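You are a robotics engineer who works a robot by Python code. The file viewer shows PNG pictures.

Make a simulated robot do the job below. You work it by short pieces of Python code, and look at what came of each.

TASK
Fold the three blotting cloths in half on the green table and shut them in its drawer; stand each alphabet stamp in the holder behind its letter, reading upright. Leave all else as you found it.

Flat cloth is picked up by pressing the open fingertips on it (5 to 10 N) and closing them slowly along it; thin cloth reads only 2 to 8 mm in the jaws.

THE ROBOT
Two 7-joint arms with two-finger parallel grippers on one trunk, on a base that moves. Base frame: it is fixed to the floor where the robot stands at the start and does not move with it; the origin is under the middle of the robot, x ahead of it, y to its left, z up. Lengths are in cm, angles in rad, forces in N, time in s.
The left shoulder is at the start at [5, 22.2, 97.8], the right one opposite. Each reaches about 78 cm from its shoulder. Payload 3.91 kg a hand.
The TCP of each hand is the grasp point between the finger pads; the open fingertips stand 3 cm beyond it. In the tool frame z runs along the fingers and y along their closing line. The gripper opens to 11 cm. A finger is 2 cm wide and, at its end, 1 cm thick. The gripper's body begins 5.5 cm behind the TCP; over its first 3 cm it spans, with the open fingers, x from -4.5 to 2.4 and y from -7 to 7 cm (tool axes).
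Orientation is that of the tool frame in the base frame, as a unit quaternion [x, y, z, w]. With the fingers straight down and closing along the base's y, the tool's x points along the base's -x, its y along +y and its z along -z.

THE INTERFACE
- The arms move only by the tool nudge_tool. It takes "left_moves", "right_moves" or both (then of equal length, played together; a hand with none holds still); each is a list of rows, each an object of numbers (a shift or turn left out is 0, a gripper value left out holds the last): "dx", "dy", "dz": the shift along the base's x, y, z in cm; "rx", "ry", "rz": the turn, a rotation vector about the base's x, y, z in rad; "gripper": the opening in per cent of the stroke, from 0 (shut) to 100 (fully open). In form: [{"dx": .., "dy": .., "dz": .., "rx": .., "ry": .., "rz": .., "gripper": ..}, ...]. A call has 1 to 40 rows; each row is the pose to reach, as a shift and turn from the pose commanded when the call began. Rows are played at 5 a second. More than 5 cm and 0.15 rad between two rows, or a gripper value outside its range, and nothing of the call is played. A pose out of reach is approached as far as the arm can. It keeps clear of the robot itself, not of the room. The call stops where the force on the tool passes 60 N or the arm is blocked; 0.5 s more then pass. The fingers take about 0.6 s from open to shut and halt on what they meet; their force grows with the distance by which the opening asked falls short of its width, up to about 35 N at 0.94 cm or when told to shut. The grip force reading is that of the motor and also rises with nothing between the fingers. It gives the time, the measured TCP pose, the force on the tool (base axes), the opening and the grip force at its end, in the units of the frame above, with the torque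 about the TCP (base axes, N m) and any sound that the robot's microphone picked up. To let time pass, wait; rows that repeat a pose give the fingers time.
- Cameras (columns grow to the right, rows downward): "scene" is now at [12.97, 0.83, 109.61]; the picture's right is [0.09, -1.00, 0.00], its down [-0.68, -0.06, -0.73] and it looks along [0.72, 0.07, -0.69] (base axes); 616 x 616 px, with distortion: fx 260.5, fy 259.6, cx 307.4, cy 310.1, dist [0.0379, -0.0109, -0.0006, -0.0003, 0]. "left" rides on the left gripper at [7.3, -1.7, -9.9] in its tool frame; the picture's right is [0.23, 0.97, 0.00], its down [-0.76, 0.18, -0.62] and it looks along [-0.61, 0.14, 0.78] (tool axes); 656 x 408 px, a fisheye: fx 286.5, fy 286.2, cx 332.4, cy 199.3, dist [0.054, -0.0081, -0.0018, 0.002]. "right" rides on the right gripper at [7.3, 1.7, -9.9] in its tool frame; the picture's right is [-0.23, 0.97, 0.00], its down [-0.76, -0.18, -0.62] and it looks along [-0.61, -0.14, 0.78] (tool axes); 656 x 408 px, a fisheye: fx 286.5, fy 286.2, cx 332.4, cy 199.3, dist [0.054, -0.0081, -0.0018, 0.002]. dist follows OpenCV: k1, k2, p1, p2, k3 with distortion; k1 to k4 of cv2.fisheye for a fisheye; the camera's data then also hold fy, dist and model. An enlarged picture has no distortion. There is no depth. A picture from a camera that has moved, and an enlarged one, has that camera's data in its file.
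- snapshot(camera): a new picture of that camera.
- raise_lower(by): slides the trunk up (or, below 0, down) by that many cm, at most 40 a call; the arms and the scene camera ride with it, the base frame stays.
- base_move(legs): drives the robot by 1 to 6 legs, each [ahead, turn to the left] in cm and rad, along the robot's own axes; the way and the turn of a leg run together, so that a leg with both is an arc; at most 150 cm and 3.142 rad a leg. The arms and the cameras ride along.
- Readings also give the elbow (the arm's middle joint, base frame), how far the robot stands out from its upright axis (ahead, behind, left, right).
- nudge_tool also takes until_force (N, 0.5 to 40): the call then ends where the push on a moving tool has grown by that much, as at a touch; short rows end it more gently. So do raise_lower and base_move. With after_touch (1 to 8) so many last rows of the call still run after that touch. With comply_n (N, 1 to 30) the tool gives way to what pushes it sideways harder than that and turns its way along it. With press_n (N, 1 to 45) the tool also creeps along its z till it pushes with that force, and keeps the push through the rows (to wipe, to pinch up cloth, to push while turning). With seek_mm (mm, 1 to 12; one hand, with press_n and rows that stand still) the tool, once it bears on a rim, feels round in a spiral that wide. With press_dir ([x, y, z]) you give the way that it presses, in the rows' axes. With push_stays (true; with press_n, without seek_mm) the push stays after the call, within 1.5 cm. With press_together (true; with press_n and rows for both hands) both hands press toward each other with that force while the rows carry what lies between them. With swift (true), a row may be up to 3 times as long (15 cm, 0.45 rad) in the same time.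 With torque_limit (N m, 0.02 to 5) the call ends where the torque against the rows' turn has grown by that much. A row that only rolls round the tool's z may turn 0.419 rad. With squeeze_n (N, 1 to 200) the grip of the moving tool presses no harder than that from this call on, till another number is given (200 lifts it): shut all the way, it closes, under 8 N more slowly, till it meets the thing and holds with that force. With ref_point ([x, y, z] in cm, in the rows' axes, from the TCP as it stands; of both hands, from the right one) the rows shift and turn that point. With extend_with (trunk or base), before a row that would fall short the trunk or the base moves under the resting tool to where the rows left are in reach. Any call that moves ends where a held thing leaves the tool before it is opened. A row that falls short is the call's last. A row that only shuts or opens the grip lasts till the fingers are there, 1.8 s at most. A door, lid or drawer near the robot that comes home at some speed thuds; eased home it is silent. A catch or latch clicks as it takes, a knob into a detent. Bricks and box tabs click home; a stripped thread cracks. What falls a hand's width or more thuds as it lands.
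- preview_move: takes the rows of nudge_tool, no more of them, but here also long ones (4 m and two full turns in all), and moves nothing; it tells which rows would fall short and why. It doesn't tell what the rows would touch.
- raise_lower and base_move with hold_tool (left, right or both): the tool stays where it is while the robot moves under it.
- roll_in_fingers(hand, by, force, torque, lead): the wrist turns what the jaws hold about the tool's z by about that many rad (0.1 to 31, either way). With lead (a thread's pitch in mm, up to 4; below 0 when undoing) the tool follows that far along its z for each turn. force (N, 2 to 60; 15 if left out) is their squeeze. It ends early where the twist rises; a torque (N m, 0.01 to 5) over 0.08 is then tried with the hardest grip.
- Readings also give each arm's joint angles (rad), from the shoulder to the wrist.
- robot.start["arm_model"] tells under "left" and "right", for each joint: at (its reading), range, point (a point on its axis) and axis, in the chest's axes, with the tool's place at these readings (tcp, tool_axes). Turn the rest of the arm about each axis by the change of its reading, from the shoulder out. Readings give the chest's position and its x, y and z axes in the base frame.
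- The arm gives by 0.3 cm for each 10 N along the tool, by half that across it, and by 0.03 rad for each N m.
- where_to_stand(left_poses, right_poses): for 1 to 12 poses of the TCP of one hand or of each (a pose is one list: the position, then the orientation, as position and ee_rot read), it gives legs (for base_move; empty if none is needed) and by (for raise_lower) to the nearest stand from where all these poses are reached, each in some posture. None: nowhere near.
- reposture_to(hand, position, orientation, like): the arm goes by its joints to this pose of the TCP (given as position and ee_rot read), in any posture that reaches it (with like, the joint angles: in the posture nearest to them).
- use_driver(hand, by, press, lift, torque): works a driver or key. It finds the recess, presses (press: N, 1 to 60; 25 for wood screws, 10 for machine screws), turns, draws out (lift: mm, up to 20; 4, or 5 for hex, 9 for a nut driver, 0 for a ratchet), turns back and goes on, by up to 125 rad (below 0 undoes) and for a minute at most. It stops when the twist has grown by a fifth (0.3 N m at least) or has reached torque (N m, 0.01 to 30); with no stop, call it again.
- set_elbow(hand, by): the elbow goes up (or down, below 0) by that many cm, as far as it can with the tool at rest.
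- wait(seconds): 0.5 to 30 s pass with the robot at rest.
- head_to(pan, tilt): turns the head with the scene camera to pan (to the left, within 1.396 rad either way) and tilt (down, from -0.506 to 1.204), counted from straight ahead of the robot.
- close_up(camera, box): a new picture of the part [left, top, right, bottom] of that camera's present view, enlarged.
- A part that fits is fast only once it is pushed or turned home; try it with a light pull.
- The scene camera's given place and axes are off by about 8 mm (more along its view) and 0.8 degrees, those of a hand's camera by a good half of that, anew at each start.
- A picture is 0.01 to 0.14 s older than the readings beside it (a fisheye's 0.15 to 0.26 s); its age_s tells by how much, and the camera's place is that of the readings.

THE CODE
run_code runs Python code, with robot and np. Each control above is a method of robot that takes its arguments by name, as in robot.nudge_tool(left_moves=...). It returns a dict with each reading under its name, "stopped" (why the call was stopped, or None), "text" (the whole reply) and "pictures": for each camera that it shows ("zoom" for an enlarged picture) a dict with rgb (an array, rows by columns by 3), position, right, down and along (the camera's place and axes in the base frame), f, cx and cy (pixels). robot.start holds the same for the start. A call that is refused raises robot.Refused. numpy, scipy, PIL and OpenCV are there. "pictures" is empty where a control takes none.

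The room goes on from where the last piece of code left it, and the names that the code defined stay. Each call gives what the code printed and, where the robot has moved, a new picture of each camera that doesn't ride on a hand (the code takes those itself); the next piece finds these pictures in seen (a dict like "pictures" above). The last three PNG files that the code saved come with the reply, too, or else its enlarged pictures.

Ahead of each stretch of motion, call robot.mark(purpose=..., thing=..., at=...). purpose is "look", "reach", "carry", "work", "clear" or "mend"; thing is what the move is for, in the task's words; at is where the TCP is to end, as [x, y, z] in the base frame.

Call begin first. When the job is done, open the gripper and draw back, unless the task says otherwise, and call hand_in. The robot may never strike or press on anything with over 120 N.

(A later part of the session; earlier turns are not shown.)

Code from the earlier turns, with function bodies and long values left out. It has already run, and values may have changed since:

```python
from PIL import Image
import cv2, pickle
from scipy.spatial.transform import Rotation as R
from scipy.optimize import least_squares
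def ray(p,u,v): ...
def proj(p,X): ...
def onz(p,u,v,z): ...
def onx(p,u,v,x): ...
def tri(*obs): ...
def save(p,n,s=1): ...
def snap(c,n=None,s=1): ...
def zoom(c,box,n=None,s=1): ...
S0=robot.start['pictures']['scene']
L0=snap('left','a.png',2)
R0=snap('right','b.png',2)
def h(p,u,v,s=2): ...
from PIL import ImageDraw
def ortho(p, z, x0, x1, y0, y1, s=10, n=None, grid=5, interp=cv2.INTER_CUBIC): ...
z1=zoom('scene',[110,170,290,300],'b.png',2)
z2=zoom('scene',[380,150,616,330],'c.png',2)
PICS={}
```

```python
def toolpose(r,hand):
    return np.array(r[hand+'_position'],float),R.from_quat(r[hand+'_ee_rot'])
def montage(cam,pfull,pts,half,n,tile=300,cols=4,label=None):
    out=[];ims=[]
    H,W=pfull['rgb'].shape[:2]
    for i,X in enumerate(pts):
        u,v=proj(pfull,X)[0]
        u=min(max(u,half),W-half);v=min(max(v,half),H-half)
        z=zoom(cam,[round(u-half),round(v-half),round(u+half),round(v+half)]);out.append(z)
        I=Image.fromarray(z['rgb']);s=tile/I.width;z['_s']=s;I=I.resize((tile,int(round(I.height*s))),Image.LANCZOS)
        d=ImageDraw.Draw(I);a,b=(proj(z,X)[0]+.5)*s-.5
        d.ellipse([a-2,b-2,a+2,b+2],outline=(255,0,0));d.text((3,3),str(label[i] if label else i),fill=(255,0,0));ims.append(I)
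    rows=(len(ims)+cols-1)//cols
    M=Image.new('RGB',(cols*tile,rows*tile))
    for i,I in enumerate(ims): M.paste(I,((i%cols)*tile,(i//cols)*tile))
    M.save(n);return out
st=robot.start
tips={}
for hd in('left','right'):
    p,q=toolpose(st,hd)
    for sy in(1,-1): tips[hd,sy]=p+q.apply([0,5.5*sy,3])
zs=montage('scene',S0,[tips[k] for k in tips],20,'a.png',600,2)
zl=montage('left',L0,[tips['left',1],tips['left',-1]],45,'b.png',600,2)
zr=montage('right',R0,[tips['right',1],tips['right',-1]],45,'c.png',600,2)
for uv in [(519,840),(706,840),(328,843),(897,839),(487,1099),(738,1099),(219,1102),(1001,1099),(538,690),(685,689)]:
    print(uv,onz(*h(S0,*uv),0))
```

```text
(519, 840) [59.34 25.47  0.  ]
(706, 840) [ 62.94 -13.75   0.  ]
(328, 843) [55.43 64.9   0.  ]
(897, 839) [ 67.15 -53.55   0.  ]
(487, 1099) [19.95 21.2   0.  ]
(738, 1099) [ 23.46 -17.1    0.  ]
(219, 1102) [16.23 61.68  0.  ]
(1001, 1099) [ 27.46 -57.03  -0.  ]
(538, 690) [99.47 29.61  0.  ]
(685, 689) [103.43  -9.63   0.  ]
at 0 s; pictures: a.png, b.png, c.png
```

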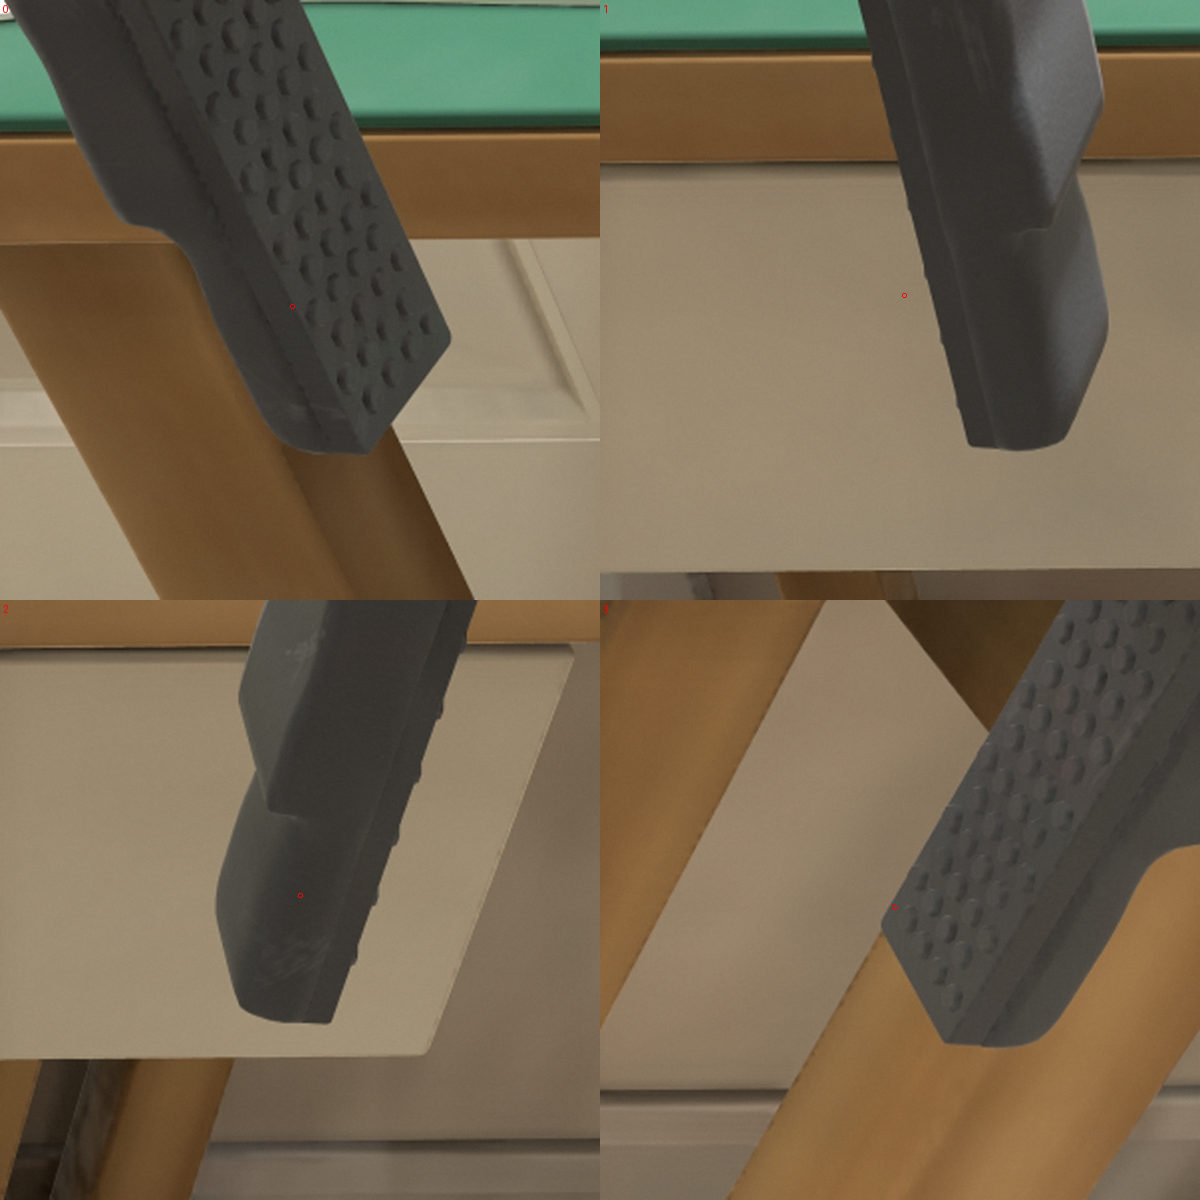

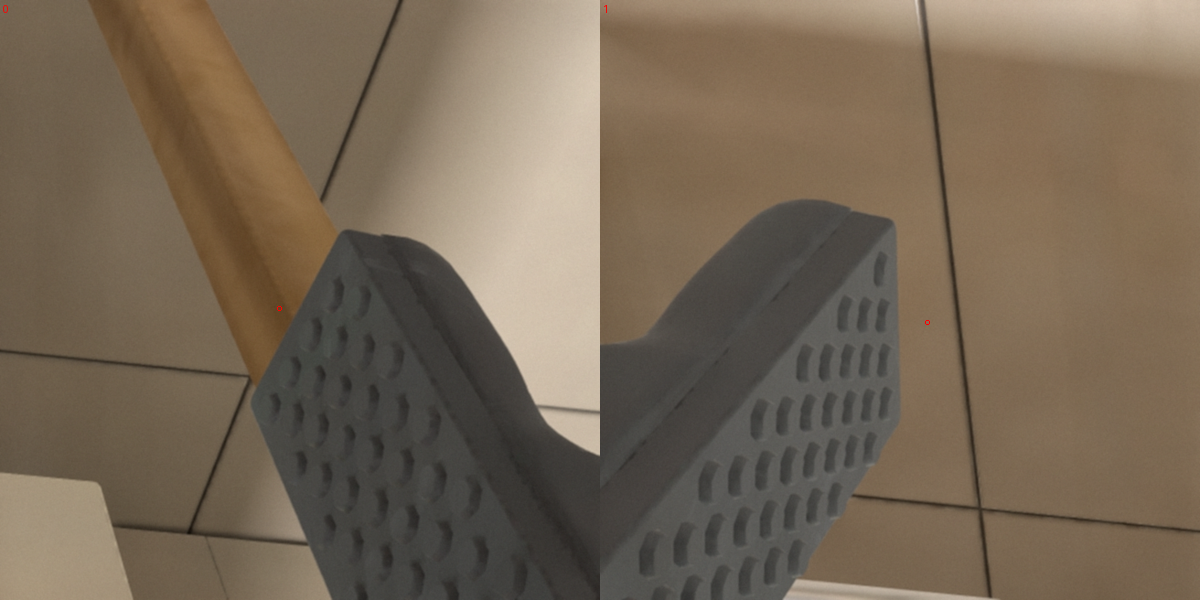

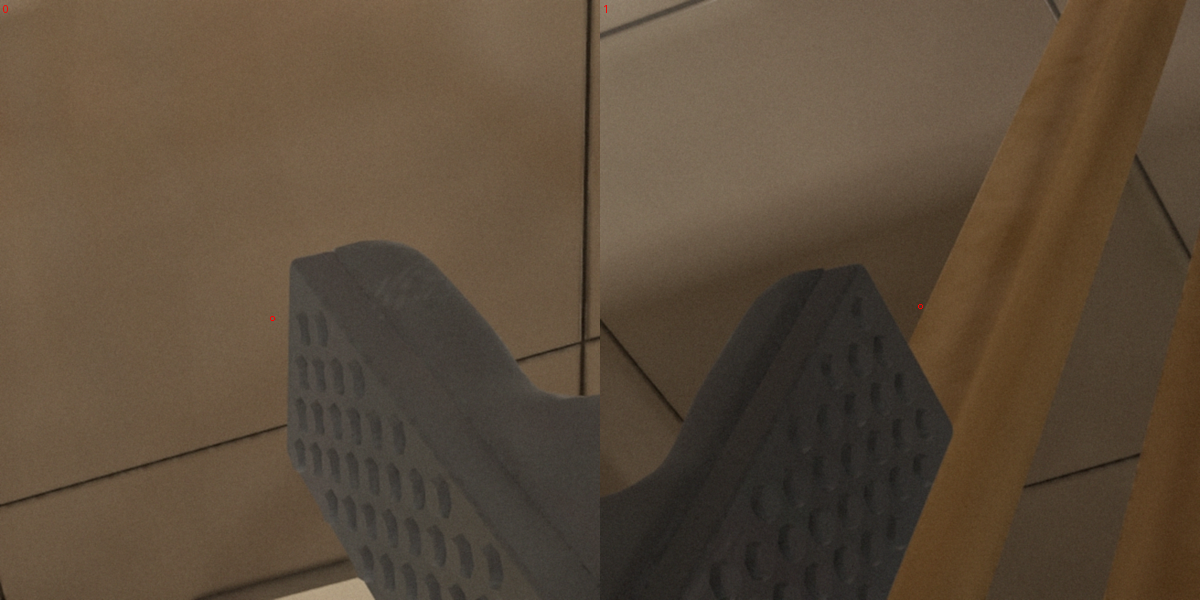

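```python
from scipy.ndimage import gaussian_filter, median_filter
th0=0.097;ex=np.array([np.cos(th0),np.sin(th0),0]);ey=np.array([-np.sin(th0),np.cos(th0),0]);ez=np.array([0,0,1.])
G0=np.array([59.3,25.5,0])
def sample(p,P):
    sh=P.shape[:-1];uv=proj(p,P.reshape(-1,3)).astype(np.float32).reshape(*sh,2)
    return cv2.remap(p['rgb'],uv[...,0],uv[...,1],cv2.INTER_LINEAR)
def tilecross(cam,pfull,X,half=25,w=6):
    H,W=pfull['rgb'].shape[:2]
    if (X-pfull['position'])@pfull['along']<20: return None
    u,v=proj(pfull,X)[0]
    if not(half<u<W-half and half<v<H-half): return None
    z=zoom(cam,[round(u-half),round(v-half),round(u+half),round(v+half)])
    c=X.copy()
    for w_ in (w,3):
        g=np.arange(-w_,w_+.01,.05);P=c+g[:,None,None]*ex+g[None,:,None]*ey
        im=np.log(sample(z,P).astype(float).mean(2)+5)
        d=gaussian_filter(im,12)-gaussian_filter(im,2)
        a=np.median(d,1);b=np.median(d,0)
        if min(a.max(),b.max())<0.035: return None
        c=c+g[a.argmax()]*ex+g[b.argmax()]*ey
    return z,proj(z,c)[0],c
OBS=[]  # (cam,pic geometry,pointid,u,v,sigma_rad)
def geo(p): return {k:v for k,v in p.items() if k!='rgb'}
for cam,pf in(('scene',S0),('left',L0),('right',R0)):
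    for i in range(-1,3):
        for j in range(-4,4):
            t=tilecross(cam,pf,G0+39.6*i*ex+39.6*j*ey)
            if t: print(cam,i,j,t[2]);OBS.append((cam,geo(t[0]),('tile',i,j),t[1][0],t[1][1],0.001))
```

```text
scene -1 -2 [ 21.94 -57.81   0.  ]
scene -1 -1 [ 17.99 -16.15   0.  ]
scene -1 0 [14.28 21.92  0.  ]
scene -1 1 [22.14 61.97  0.  ]
scene 0 -3 [ 71.2  -93.71   0.  ]
scene 0 -2 [ 67.24 -53.5    0.  ]
scene 0 -1 [ 63.31 -13.65   0.  ]
scene 0 0 [59.42 25.86  0.  ]
scene 0 1 [55.54 65.12  0.  ]
scene 0 2 [ 51.71 104.03   0.  ]
scene 1 -4 [ 115.26 -130.36    0.  ]
scene 1 -3 [111.07 -89.88   0.  ]
scene 1 -2 [107.02 -49.78   0.  ]
scene 1 -1 [102.94  -9.94   0.  ]
scene 1 0 [98.89 29.6   0.  ]
scene 1 2 [ 90.89 107.7    0.  ]
scene 1 3 [ 86.92 146.39   0.  ]
left -1 2 [ 11.17 104.06   0.  ]
left -1 3 [  6.76 144.22   0.  ]
left 0 -3 [ 72.96 -92.13   0.  ]
left 0 -2 [ 68.67 -52.16   0.  ]
left 0 -1 [ 64.31 -12.09   0.  ]
left 0 0 [60.06 28.04  0.  ]
left 0 1 [55.69 68.3   0.  ]
left 0 2 [ 51.36 108.62   0.  ]
left 0 3 [ 46.98 149.04   0.  ]
left 1 -2 [108.91 -48.04   0.  ]
left 1 -1 [104.64  -7.82   0.  ]
left 1 0 [100.37  32.46   0.  ]
left 1 1 [96.04 72.78  0.  ]
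left 1 2 [ 91.75 113.26   0.  ]
left 1 3 [ 87.45 153.83   0.  ]
right -1 -4 [  36.51 -136.82    0.  ]
right -1 -3 [ 32.31 -96.74   0.  ]
right 0 -4 [  76.59 -132.57    0.  ]
right 0 -3 [ 72.34 -92.49   0.  ]
right 0 -2 [ 68.13 -52.36   0.  ]
right 0 -1 [ 63.88 -12.23   0.  ]
right 0 0 [59.62 27.89  0.  ]
right 0 1 [55.36 68.07  0.  ]
right 1 -4 [ 116.61 -128.27    0.  ]
right 1 -1 [103.95  -7.98   0.  ]
right 1 0 [99.75 32.15  0.  ]
right 1 1 [95.44 72.27  0.  ]
at 0 s; pictures: 090_zoom.png, 091_zoom.png, 092_zoom.png
```

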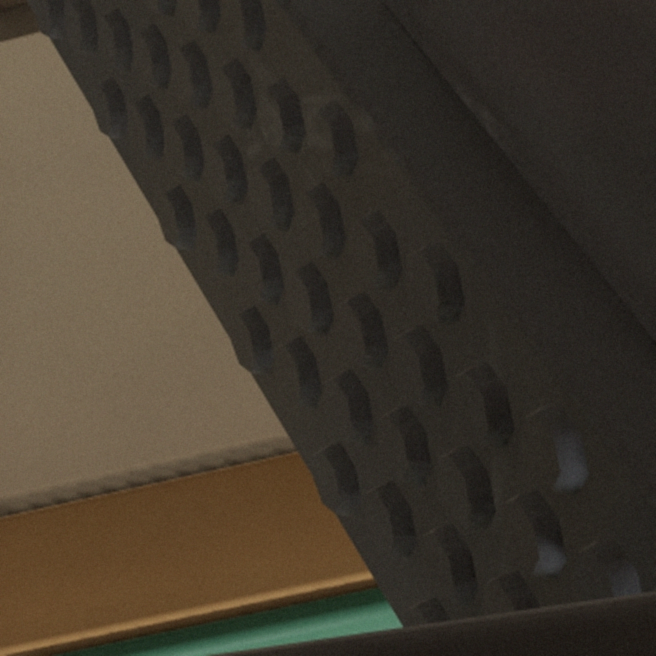

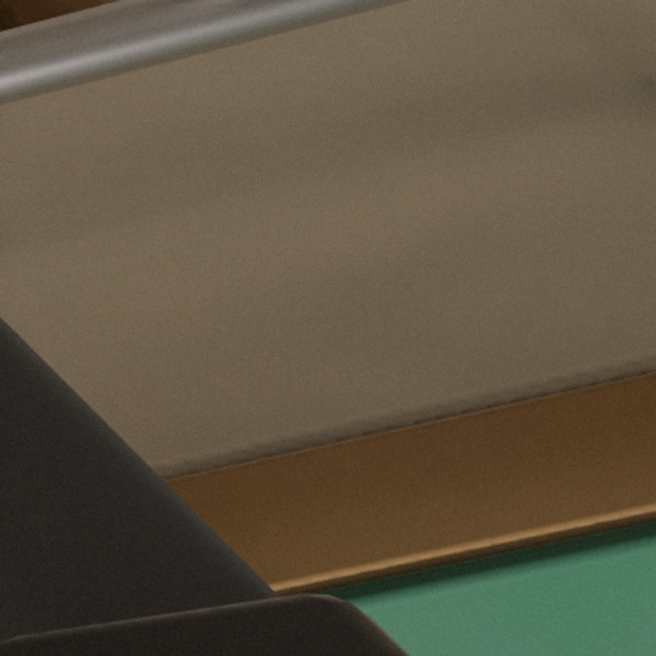

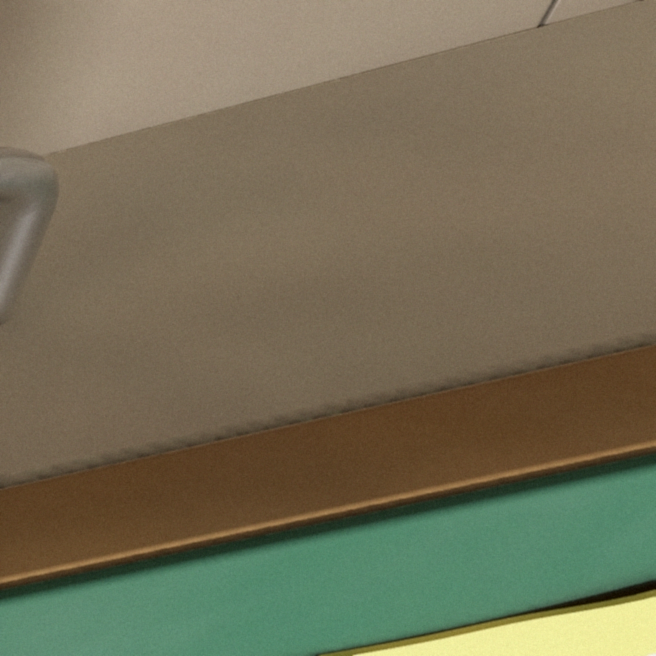

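```python
OBS=[o for o in OBS if not(o[0]=='scene' and o[2][1]==-1)]
def mobs(cam,z,pid,u,v,sig=0.002):
    s=z['_s'];return (cam,geo(z),pid,(u+.5)/s-.5,(v+.5)/s-.5,sig)
def fid(hd,sx,sy,r=st): 
    p,q=toolpose(r,hd);return ('fing',p,q,sx,sy,r[hd+'_finger_gap'])
OBS+=[mobs('scene',zs[0],fid('left',1,1),368,453),mobs('scene',zs[0],fid('left',-1,1),452,338),mobs('scene',zs[1],fid('left',1,-1),369,446),
 mobs('scene',zs[2],fid('right',1,1),331,423),mobs('scene',zs[3],fid('right',1,-1),346,444),mobs('scene',zs[3],fid('right',-1,-1),281,325),
 mobs('left',zl[0],fid('left',1,1),343,229),mobs('left',zl[0],fid('left',-1,1),251,405),mobs('left',zl[1],fid('left',1,-1),295,220),mobs('left',zl[1],fid('left',-1,-1),300,418),
 mobs('right',zr[0],fid('right',1,1),291,260),mobs('right',zr[0],fid('right',-1,1),288,458),mobs('right',zr[1],fid('right',1,-1),263,264),mobs('right',zr[1],fid('right',-1,-1),353,430)]
CAMS=['scene','left','right']
DEL={c:np.zeros(6) for c in CAMS}
def fix(p,cam,D=None):
    d=(D or DEL)[cam];M=np.stack([p['right'],p['down'],p['along']],1)
    M2=M@R.from_rotvec(d[3:]).as_matrix();q=dict(p)
    q['position']=np.array(p['position'])+M@d[:3];q['right'],q['down'],q['along']=M2.T
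    return q
PTS={}
def bundle(OBS,verbose=True):
    global TILE,FING
    names=sorted({o[2] for o in OBS if isinstance(o[2],str)})
    pre=[]
    for cam,p,pid,u,v,sig in OBS:
        o,d=ray(p,u,v);M=np.stack([p['right'],p['down'],p['along']],1);pre.append((o,M,M.T@d))
    init=[]
    for n in names:
        ob=[(fix(o[1],o[0]),o[3],o[4]) for o in OBS if isinstance(o[2],str) and o[2]==n]
        init+=list(PTS[n] if n in PTS else tri(*ob)[0])
    x0=np.r_[np.concatenate([DEL[c] for c in CAMS]),59.8,27.9,0.106,40,1,0,3,init]
    def f(x):
        Rm={c:R.from_rotvec(x[6*i+3:6*i+6]).as_matrix() for i,c in enumerate(CAMS)};T={c:x[6*i:6*i+3] for i,c in enumerate(CAMS)}
        gx,gy,ga,gp,fw,fg,ft=x[18:25];res=[]
        for (cam,p,pid,u,v,sig),(o,M,dc) in zip(OBS,pre):
            if isinstance(pid,str): k=25+3*names.index(pid);X=x[k:k+3]
            elif pid[0]=='tile': X=np.array([gx+gp*(pid[1]*np.cos(ga)-pid[2]*np.sin(ga)),gy+gp*(pid[1]*np.sin(ga)+pid[2]*np.cos(ga)),0])
            else: X=pid[1]+pid[2].apply([pid[3]*fw,pid[4]*(pid[5]/2+fg),ft])
            c=Rm[cam].T@(M.T@(X-o)-T[cam]);res+=list((c/np.linalg.norm(c)-dc)/sig)
        for i,c in enumerate(CAMS):
            k=1 if c=='scene' else .55
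            res+=list(x[6*i:6*i+3]/(0.6*k))+list(x[6*i+3:6*i+6]/(0.01*k))
        res+=[(fw-1)/.1,fg/.1,(ft-3)/.1]
        return np.array(res)
    s=least_squares(f,x0,loss='soft_l1',f_scale=2)
    x=s.x
    for i,c in enumerate(CAMS): DEL[c]=x[6*i:6*i+6].copy()
    for i,n in enumerate(names): PTS[n]=x[25+3*i:28+3*i]
    TILE=x[18:22];FING=x[22:25]
    if verbose:
        for c in CAMS: print(c,DEL[c][:3],np.degrees(DEL[c][3:]))
        print('tile',TILE.round(3).tolist(),'fing',FING)
        r=np.linalg.norm(s.fun[:3*len(OBS)].reshape(-1,3),axis=1);print(r.round(1))
    return s
s=bundle(OBS)
```

```text
scene [ 0.13 -0.78 -1.12] [ 0.03 -0.91 -0.05]
left [0.09 0.02 0.32] [ 0.42 -0.14  0.01]
right [-0.02 -0.43  0.09] [-0.11  0.02 -0.02]
tile [59.438, 27.782, 0.106, 40.236] fing [0.97 0.08 2.98]
[0.2 0.2 0.3 0.1 0.2 0.2 0.2 0.3 0.1 0.1 0.3 0.2 0.1 0.3 0.3 0.2 0.3 0.1 0.6 0.1 0.2 0.2 0.4 0.2 0.1 0.2 0.2 0.3 0.3 0.6 0.2 0.3 0.1 0.  0.2 0.2 0.4
 0.1 0.2 0.4 0.4 0.5 0.5 0.8 0.3 0.1 0.2 0.6 0.1 0.8 0.1 1.3 0.4 0.7]
at 0 s; pictures: none, as the robot has not moved
```

```python
z3=fix(PICS['z3'],'scene');zR=fix(PICS['zR'],'right');zL=fix(PICS['zL'],'left');Z1=fix(z1,'scene');Z2=fix(z2,'scene');S0f=fix(S0,'scene')
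print('yNL',tri(h(z3,107,621),h(zR,1086,276)))
print('wFR',tri(h(z3,157,224),h(zR,909,498)))
print('yFL',tri(h(z3,249,214),h(zR,862,506)))
print('post',tri(h(z3,386,885),h(zR,797,198),h(zL,1175,848)))
print('hcorner',tri(h(z3,388,966),h(zR,812,151),h(zL,1160,767)))
print('drawer BL',tri(h(Z1,611,1129),h(zR,1170,55)))
print('drawer BR',tri(h(Z2,197,975),h(zR,270,288),h(zL,235,679)))
```

```text
yNL (array([63.35, 19.52, 76.18]), [0.0, 0.0])
wFR (array([87.55, 24.1 , 76.18]), [0.01, 0.01])
yFL (array([87.86, 20.9 , 76.41]), [0.09, 0.09])
post (array([61.95, 12.24, 68.56]), [0.05, 0.08, 0.04])
hcorner (array([58.52, 11.61, 68.6 ]), [0.06, 0.03, 0.03])
drawer BL (array([59.67, 34.31, 64.12]), [0.02, 0.02])
drawer BR (array([ 65.62, -21.75,  64.12]), [0.1, 0.08, 0.05])
at 0 s; pictures: none, as the robot has not moved
```

```python
TH=0.106;ex=np.array([np.cos(TH),np.sin(TH),0]);ey=np.array([-np.sin(TH),np.cos(TH),0]);ZT=76.0
cFL=onz(*h(Z1,82,885),ZT);e1=onz(*h(z3,100,683),ZT);e2=onz(*h(z3,1200,676),ZT);e3=onz(*h(Z2,590,776),ZT)
print(cFL,e1,e2,e3,np.arctan2(-(cFL-e3)[0],(cFL-e3)[1]))
mid=(np.array([59.67,34.31,0])+np.array([65.62,-21.75,0]))/2
O=mid+ex*((e1+e2)/2-mid)@ex if False else mid+ex*(((e1+e2)/2-mid)@ex);O[2]=0
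def T(X): X=np.array(X,float)-O;return np.array([X@ex,X@ey,X@ez]).T
def W(a,b,z): return O+a*ex+b*ey+z*ez
print(O,T(cFL),T(e3),'drawer',T([59.67,34.31,64.1]),'bar',T([58.52,11.61,68.6]),T(onz(*h(z3,808,963),68.6)))
for n,p,u,v in[('wNL',Z1,167,843),('wNR',zR,1150,255),('wFR',z3,157,224),('yFL',z3,249,214),('yFR',z3,966,220),('yNL',z3,107,621),('yNR',z3,1035,631),('pFL',z3,1029,215),('pNL',z3,1157,626),('pFR',Z2,319,494),('back',Z2,219,339),('orange',z3,475,197),('red',z3,1006,194),('green',Z1,845,474),('holderL',z3,516,131),('holderR',Z2,270,443),('teal',Z1,700,360),('yellow',Z1,870,347),('purple',Z1,1165,364),('ytable',Z2,800,845)]:
    print(n,T(onz(*h(p,u,v),76.1)))
print('robot',T([0,0,0]))
```

```text
[57.59 48.14 76.  ] [60.76 19.05 76.  ] [63.64 -9.54 76.  ] [ 66.49 -35.12  76.  ] 0.10646756324848568
[62.05  6.22  0.  ] [ 0.01 42.16 76.  ] [  0.04 -41.57  76.  ] drawer [ 0.61 28.19 64.1 ] bar [-2.94  5.74 68.6 ] [-2.92 -5.82 68.6 ]
wNL [ 2.28 40.36 76.1 ]
wNR [ 2.14 15.23 76.1 ]
wFR [27.41 15.11 76.1 ]
yFL [28.13 11.99 76.1 ]
yFR [ 27.03 -12.98  76.1 ]
yNL [ 2.82 13.12 76.1 ]
yNR [  1.91 -11.81  76.1 ]
pFL [ 27.37 -15.2   76.1 ]
pNL [  2.09 -15.09  76.1 ]
pFR [ 27.73 -40.14  76.1 ]
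back [ 52.78 -42.34  76.1 ]
orange [29.32  4.11 76.1 ]
red [ 29.09 -14.63  76.1 ]
green [31.63 23.12 76.1 ]
holderL [35.01  2.79 76.1 ]
holderR [ 34.91 -39.81  76.1 ]
teal [45.8  33.45 76.1 ]
yellow [47.35 24.98 76.1 ]
purple [44.54  9.41 76.1 ]
ytable [ -4.97 -47.34  76.1 ]
robot [-62.36   0.38   0.  ]
at 0 s; pictures: none, as the robot has not moved
```

```python
robot.mark(purpose='look',thing='green table',at=[42.2,19.7,87.9])
r=robot.head_to(pan=0.0,tilt=1.0)
print(r['text'])
S1=snap('scene','a.png',2)
```

```text
time: 1.2
left_position: [42.22, 19.68, 87.9]
left_ee_rot: [-0.001, 1.0, 0.0, -0.001]
left_ft_force: [-0.1, -0.1, 0.0]
left_moment: [0.0, -0.02, -0.01]
left_finger_gap: 11.0
left_grip_force: 0.1
left_joint angles: [1.787, 0.84, -1.543, 1.85, 1.766, -1.712, 1.03]
left_elbow: [25.9, 43.0, 102.5]
right_position: [46.84, -17.84, 84.89]
right_ee_rot: [-0.001, 1.0, -0.001, 0.0]
right_ft_force: [0.0, 0.0, 0.0]
right_moment: [0.0, 0.0, 0.0]
right_finger_gap: 11.0
right_grip_force: 0.0
right_joint angles: [1.667, 0.707, -1.506, 1.658, -1.485, 1.691, -2.185]
right_elbow: [28.8, -40.0, 100.3]
trunk travel left (down, up): [-22.0, 26.2]
robot x, y, heading: [-0.06, 0.17, -0.004]
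stands out: [52.0, 29.0, 49.0, 46.0]
chest position: [0.0, 0.0, 97.84]
chest axes: [[1.0, 0.0, 0.0], [0.0, 1.0, 0.0], [0.0, 0.0, 1.0]]
head pan, tilt: [0.0, 0.998]
at 1 s; pictures: scene, a.png
```

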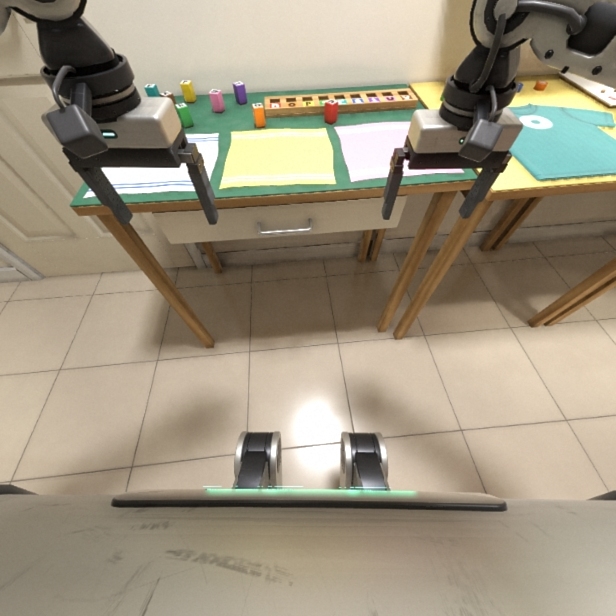

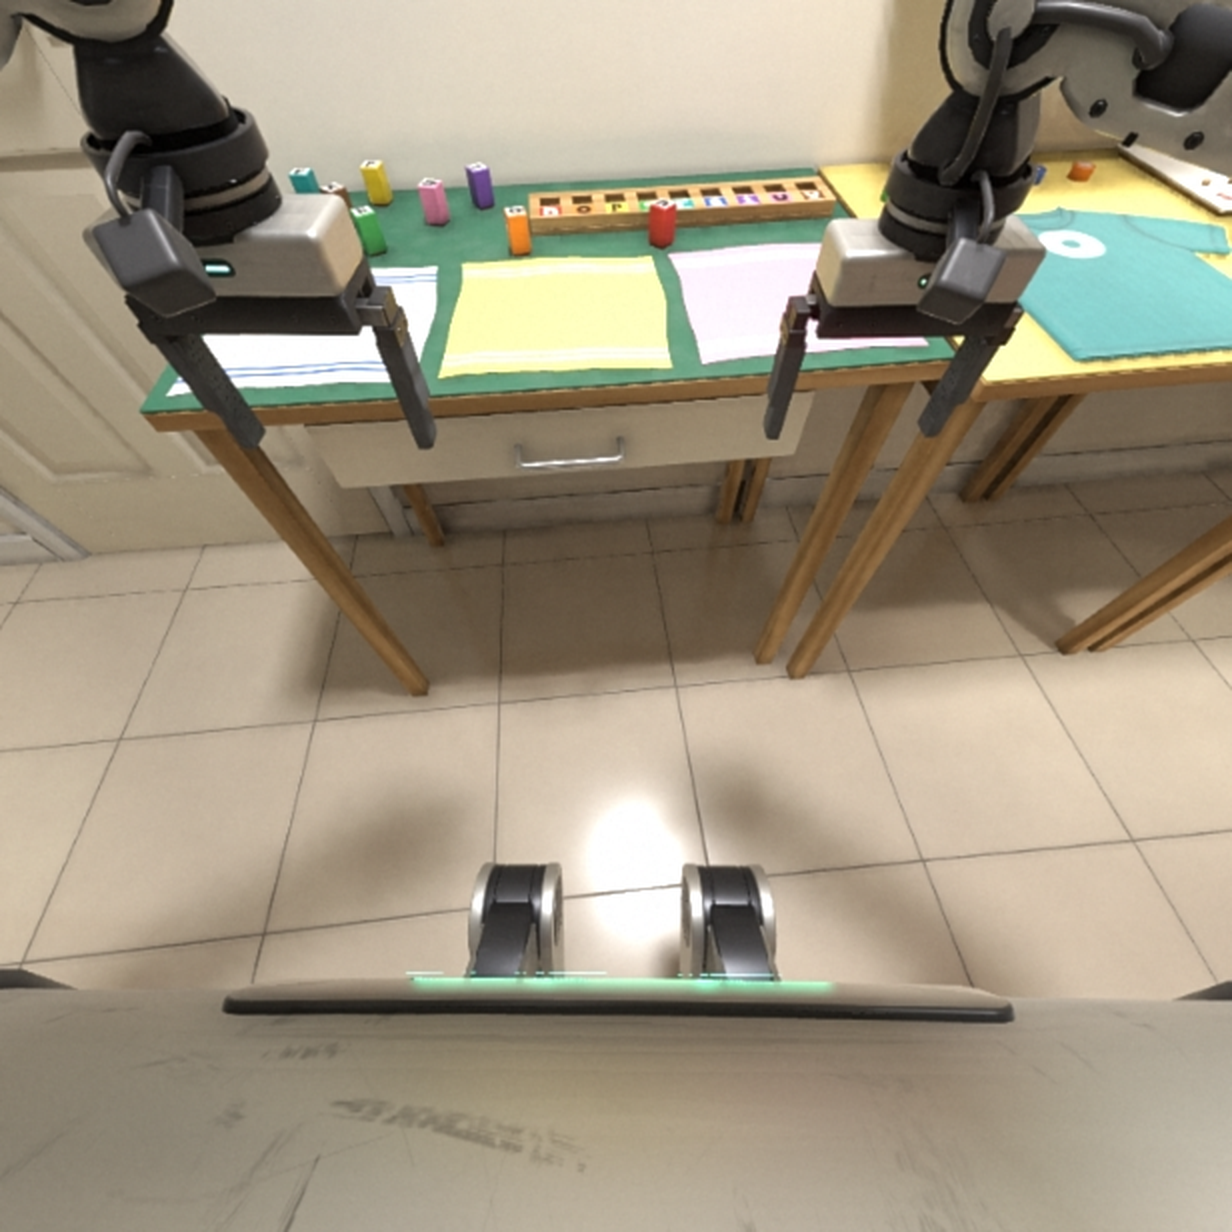

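```python
print(geo(S1))
S1f=fix(S1,'scene')
zk=zoom('scene',[225,410,400,500],'a.png',2)
Image.fromarray(S0['rgb'][505:616,205:425]).resize((220*6,111*6),Image.BICUBIC).save('b.png')
for z in (15,25,35,45,55,65):
    print(z,onz(*h(S1f,520,864),z),onz(*h(S0f,525,1048),z),onz(*h(S1f,730,866),z),onz(*h(S0f,756,1080),z))
print(robot.where_to_stand(left_poses=[list(W(26,38,79))+[0,1,0,0]],right_poses=[list(W(26,18,79))+[0,1,0,0]]))
print(robot.where_to_stand(left_poses=[list(W(46,33,81))+[0,1,0,0]]))
```

```text
{'position': array([ 11.53,  -0.  , 107.6 ]), 'right': array([ 0., -1.,  0.]), 'down': array([-0.84, -0.  , -0.54]), 'along': array([ 0.54,  0.  , -0.84]), 'f': 260.5, 'cx': 307.4, 'cy': 310.1, 'fy': 259.6, 'dist': array([ 0.04, -0.01, -0.  , -0.  ,  0.  ]), 'model': 'radial', 'age_s': 0.131}
15 [24.4  16.85 15.  ] [24.22 15.76 15.  ] [ 24.38 -17.49  15.  ] [ 24.19 -16.46  15.  ]
25 [23.04 15.04 25.  ] [23.02 14.18 25.  ] [ 23.02 -15.64  25.  ] [ 22.99 -14.68  25.  ]
35 [21.67 13.23 35.  ] [21.82 12.61 35.  ] [ 21.66 -13.8   35.  ] [ 21.8  -12.89  35.  ]
45 [20.31 11.42 45.  ] [20.62 11.04 45.  ] [ 20.3  -11.95  45.  ] [ 20.6 -11.1  45. ]
55 [18.94  9.62 55.  ] [19.42  9.47 55.  ] [ 18.93 -10.1   55.  ] [19.4  -9.32 55.  ]
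65 [17.58  7.81 65.  ] [18.22  7.9  65.  ] [17.57 -8.25 65.  ] [18.21 -7.53 65.  ]
{'stopped': None, 'text': 'legs: [[0.0, 0.541], [43.73, 0.0], [0.0, -0.279]]\nby: 0.0', 'legs': [[0.0, 0.541], [43.73, 0.0], [0.0, -0.279]], 'by': 0.0, 'pictures': {}}
{'stopped': None, 'text': 'legs: [[0.0, 0.321], [47.43, 0.0], [0.0, -0.583]]\nby: -10.0', 'legs': [[0.0, 0.321], [47.43, 0.0], [0.0, -0.583]], 'by': -10.0, 'pictures': {}}
at 1 s; pictures: scene, a.png, b.png
```

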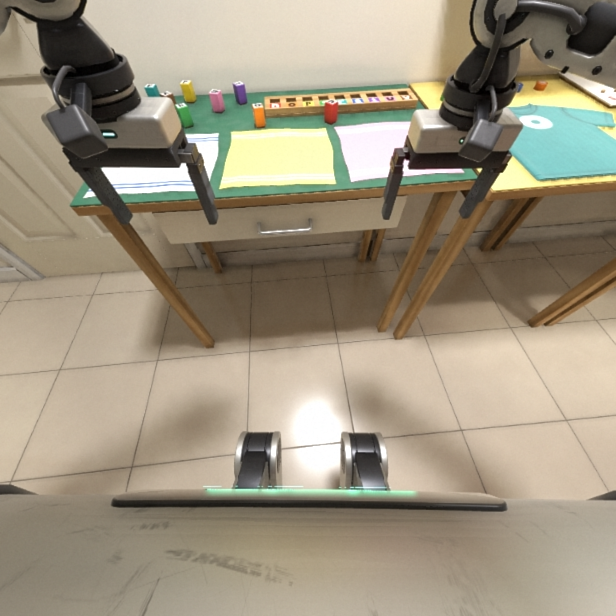

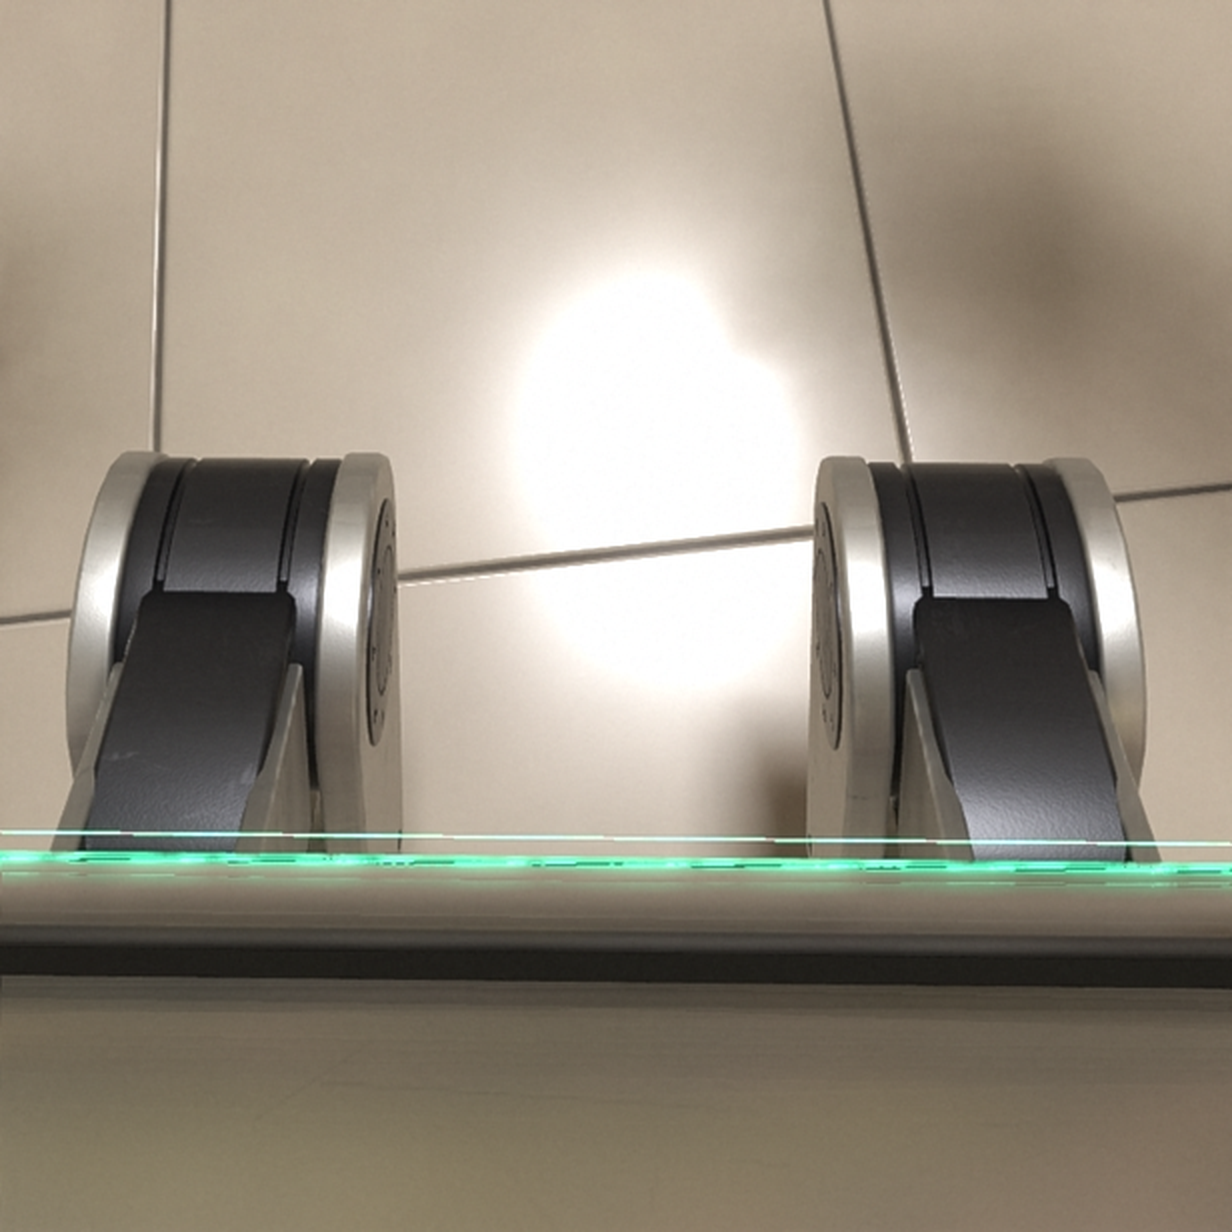

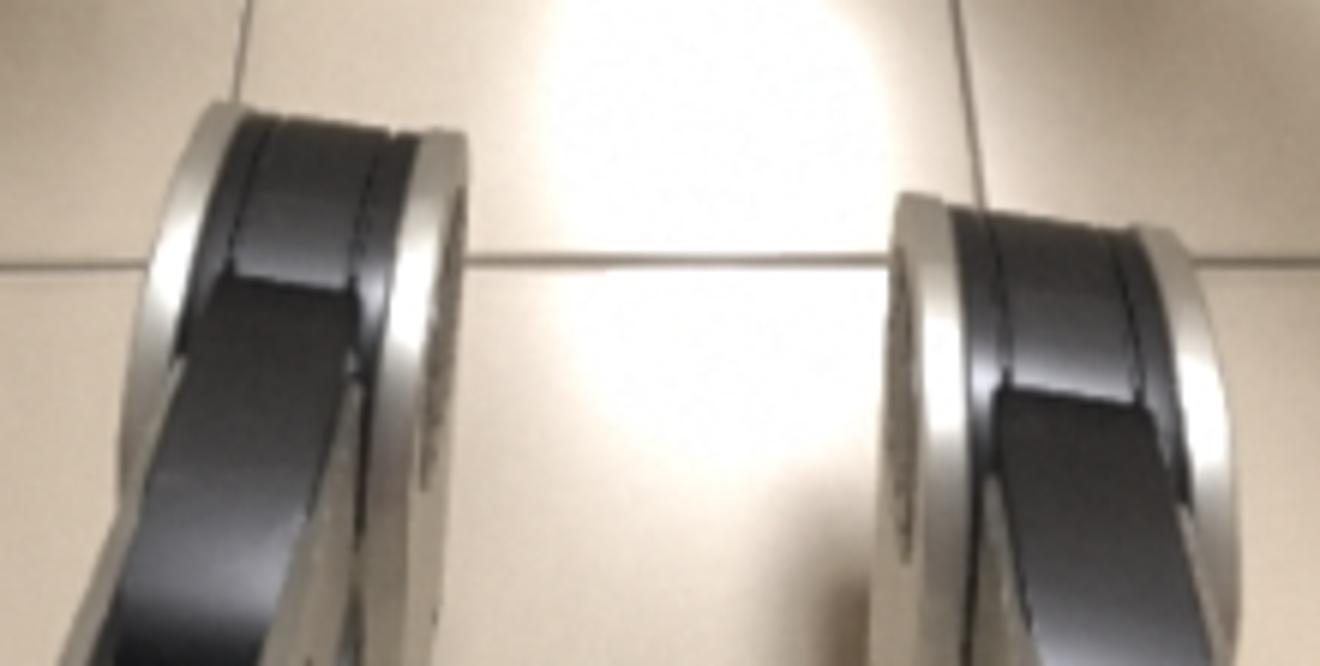

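```python
from scipy.spatial.transform import Slerp
from scipy.interpolate import PchipInterpolator, CubicSpline
AM=st['arm_model']
def fk(hd,q):
    m=AM[hd];Rr=np.eye(3);t=np.zeros(3);pts=[]
    for i in range(7):
        ax=np.array(m['axis'][i]);pt=np.array(m['point'][i]);pts.append(Rr@pt+t)
        Ri=R.from_rotvec(ax/np.linalg.norm(ax)*(q[i]-m['at'][i])).as_matrix()
        t=t+Rr@(pt-Ri@pt);Rr=Rr@Ri
    return Rr@np.array(m['tcp'])+t,Rr@np.array(m['tool_axes']).T,pts
def ik(hd,p,Rm,q0=None):
    m=AM[hd];rg=np.array(m['range']);q0=np.array(m['at'] if q0 is None else q0)
    def f(q):
        a,b,_=fk(hd,q);return np.r_[a-p,20*R.from_matrix(b@Rm.T).as_rotvec(),0.05*(q-q0)]
    s=least_squares(f,np.clip(q0,rg[:,0]+.031,rg[:,1]-.031),bounds=(rg[:,0]+.03,rg[:,1]-.03))
    return s.x,np.linalg.norm(s.fun[:6])
DOWN=R.from_quat([0,1,0,0])
def ori(yaw=0,tilt=0,base=None):
    # yaw about z from the table's heading; tilt>0: fingers point forward (away from robot) about the closing line
    return R.from_rotvec([0,0,(TH if base is None else base)+yaw])*R.from_rotvec([0,-tilt,0])*DOWN
def tip2tcp(P,q): return np.array(P)-q.apply([0,0,3])
def chk(hd,stand,P,q,q0=None,zc=97.84):
    a,b,phi=stand;C=W(a,b,zc);Rc=R.from_rotvec([0,0,TH+phi])
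    qq,e=ik(hd,Rc.inv().apply(P-C),(Rc.inv()*q).as_matrix(),q0)
    pts=fk(hd,qq)[2]
    return qq,e,pts
for stand,bc in(((-32,0,0),0),((-27,1,.3),27.7),((-27,1,-.33),-27.7)):
    for hd,sg in(('left',1),('right',-1)):
        q0=None
        for a,z,t in((26.5,76.2,0),(26.5,76.2,.15),(15,87,.25),(3,77,.55)):
            q=ori(0,t);q0,e,pts=chk(hd,stand,tip2tcp(W(a,bc+sg*9,z),q),q,q0);print(stand,hd,a,t,q0,round(e,2),'elbow',pts[3],'wrist',pts[5])
```

```text
(-32, 0, 0) left 26.5 0 [ 1.61  0.17 -1.64  0.84  1.64 -1.55  0.67] 0.0 elbow [34.66 25.29  0.89] wrist [58.49  9.    0.36]
(-32, 0, 0) left 26.5 0.15 [ 1.62  0.28 -1.66  1.11  1.53 -1.43  0.83] 0.0 elbow [34.1  28.67  1.22] wrist [55.21  9.    0.11]
(-32, 0, 0) left 15 0.25 [ 1.84  0.53 -1.56  1.77  1.59 -1.59  1.24] 0.0 elbow [30.71 35.55  7.18] wrist [41.55  9.01 10.48]
(-32, 0, 0) left 3 0.55 [ 1.62  0.57 -1.71  2.48  0.99 -1.65  1.91] 0.0 elbow [31.07 36.68  1.04] wrist [23.5   9.   -2.08]
(-32, 0, 0) right 26.5 0 [ 1.58  0.17 -1.57  0.84 -1.57  1.58 -2.47] 0.0 elbow [ 34.67 -25.3    0.2 ] wrist [58.5  -9.    0.36]
(-32, 0, 0) right 26.5 0.15 [ 1.58  0.29 -1.58  1.11 -1.67  1.46 -2.31] 0.0 elbow [ 34.12 -28.71   0.26] wrist [55.21 -9.    0.11]
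(-32, 0, 0) right 15 0.25 [ 1.78  0.53 -1.49  1.77 -1.59  1.64 -1.91] 0.0 elbow [ 31.08 -35.49   5.78] wrist [41.55 -9.   10.48]
(-32, 0, 0) right 3 0.55 [ 1.55  0.58 -1.65  2.48 -2.17  1.7  -1.26] 0.0 elbow [ 30.99 -36.84  -0.6 ] wrist [23.5  -9.01 -2.09]
(-27, 1, 0.3) left 26.5 0 [ 1.6   0.25 -1.64  0.65  1.64 -1.56  0.1 ] 0.0 elbow [34.33 27.62  0.68] wrist [61.65 18.3   0.36]
(-27, 1, 0.3) left 26.5 0.15 [ 1.6   0.42 -1.63  0.98  1.58 -1.4   0.25] 0.0 elbow [32.94 32.65  0.66] wrist [58.51 19.27  0.11]
(-27, 1, 0.3) left 15 0.25 [ 1.8   0.85 -1.53  1.69  1.61 -1.54  0.55] 0.0 elbow [25.5  43.36  4.78] wrist [45.47 23.31 10.47]
(-27, 1, 0.3) left 3 0.55 [ 1.59  1.44 -1.68  2.43  1.12 -1.1   0.79] 0.0 elbow [10.71 51.5  -0.13] wrist [28.22 28.64 -2.09]
(-27, 1, 0.3) right 26.5 0 [ 1.58 -0.08 -1.57  0.7  -1.56  1.57 -2.06] 0.0 elbow [ 34.5  -17.78   0.24] wrist [56.34  1.1   0.36]
(-27, 1, 0.3) right 26.5 0.15 [ 1.6  -0.   -1.62  0.94 -1.66  1.5  -1.89] 0.0 elbow [ 34.75 -20.13   0.7 ] wrist [53.2   2.07  0.11]
(-27, 1, 0.3) right 15 0.25 [ 1.82  0.06 -1.52  1.46 -1.58  1.7  -1.45] 0.0 elbow [ 33.89 -21.91   7.41] wrist [40.15  6.1  10.47]
(-27, 1, 0.3) right 3 0.55 [ 1.72 -0.19 -1.73  1.86 -1.87  1.73 -0.8 ] 0.0 elbow [ 33.57 -14.67   4.07] wrist [22.9  11.44 -2.09]
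(-27, 1, -0.33) left 26.5 0 [ 1.6  -0.13 -1.64  0.61  1.65 -1.55  1.06] 0.0 elbow [34.27 16.51  0.76] wrist [56.99 -1.3   0.36]
(-27, 1, -0.33) left 26.5 0.15 [ 1.63 -0.04 -1.69  0.88  1.55 -1.47  1.25] 0.0 elbow [34.63 19.1   1.52] wrist [53.88 -2.36  0.11]
(-27, 1, -0.33) left 15 0.25 [ 1.87  0.03 -1.6   1.4   1.62 -1.64  1.69] 0.0 elbow [33.47 21.04  8.84] wrist [40.97 -6.79 10.48]
(-27, 1, -0.33) left 3 0.55 [ 1.8  -0.23 -1.78  1.79  1.34 -1.65  2.35] 0.0 elbow [32.89 13.55  6.08] wrist [ 23.89 -12.64  -2.08]
(-27, 1, -0.33) right 26.5 0 [ 1.59  0.29 -1.6   0.74 -1.57  1.52 -2.97] 1.72 elbow [ 34.1  -28.75   0.46] wrist [ 60.84 -17.87   0.32]
(-27, 1, -0.33) right 26.5 0.15 [ 1.59  0.38 -1.6   0.87 -1.57  1.41 -2.97] 0.04 elbow [ 33.4  -31.33   0.35] wrist [ 59.67 -19.38   0.11]
(-27, 1, -0.33) right 15 0.25 [ 1.77  0.83 -1.51  1.63 -1.54  1.55 -2.67] 0.0 elbow [ 26.02 -42.92   4.44] wrist [ 46.8  -23.82  10.48]
(-27, 1, -0.33) right 3 0.55 [ 1.56  1.44 -1.65  2.36 -1.98  1.07 -2.45] 0.0 elbow [ 10.88 -51.46  -0.19] wrist [ 29.72 -29.67  -2.09]
at 1 s; pictures: none, as the robot has not moved
```

```python
LAST=r
def brief(r,hands=('left','right')):
    global LAST;LAST=r
    print('t',r['time'],'stopped',r['stopped'])
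    for hd in hands:
        p,q=toolpose(r,hd);tip=p+q.apply([0,0,3])
        print(hd,'tcpT',T(p),'tipT',T(tip),'F',r[hd+'_ft_force'],'gap',r[hd+'_finger_gap'],'gf',r[hd+'_grip_force'],'q',np.array(r[hd+'_joint angles']))
    c=np.array(r['chest position']);ax=np.array(r['chest axes'])
    print('chestT',T(c),'phi',round(np.arctan2(ax[0][1],ax[0][0])-TH,3),r['robot x, y, heading'])
    for l in r['text'].split('\n'):
        if ':' not in l or l.split(':')[0] not in r: print('  >',l)
robot.mark(purpose='reach',thing='blotting cloths',at=list(W(15,-19,84.9)))
r=robot.base_move(legs=[[30.4,0.106]]);brief(r)
S2=snap('scene');L2=snap('left');R2=snap('right')
save(S2,'a.png',2);save(L2,'b.png',2);save(R2,'c.png',2)
```

```text
t 3.3 stopped None
left tcpT [10.02 18.42 87.91] tipT [10.01 18.41 84.91] F [-0.3, 1.5, 1.1] gap 11.0 gf 0.1 q [ 1.79  0.84 -1.54  1.85  1.77 -1.71  1.03]
right tcpT [ 14.64 -19.08  84.91] tipT [ 14.64 -19.09  81.91] F [3.1, 1.7, -1.9] gap 11.0 gf 0.0 q [ 1.67  0.71 -1.51  1.66 -1.49  1.69 -2.19]
chestT [-32.2   -1.25  97.84] phi -0.0 [30.21, 1.78, 0.105]
at 3 s; pictures: scene, a.png, b.png, c.png
```

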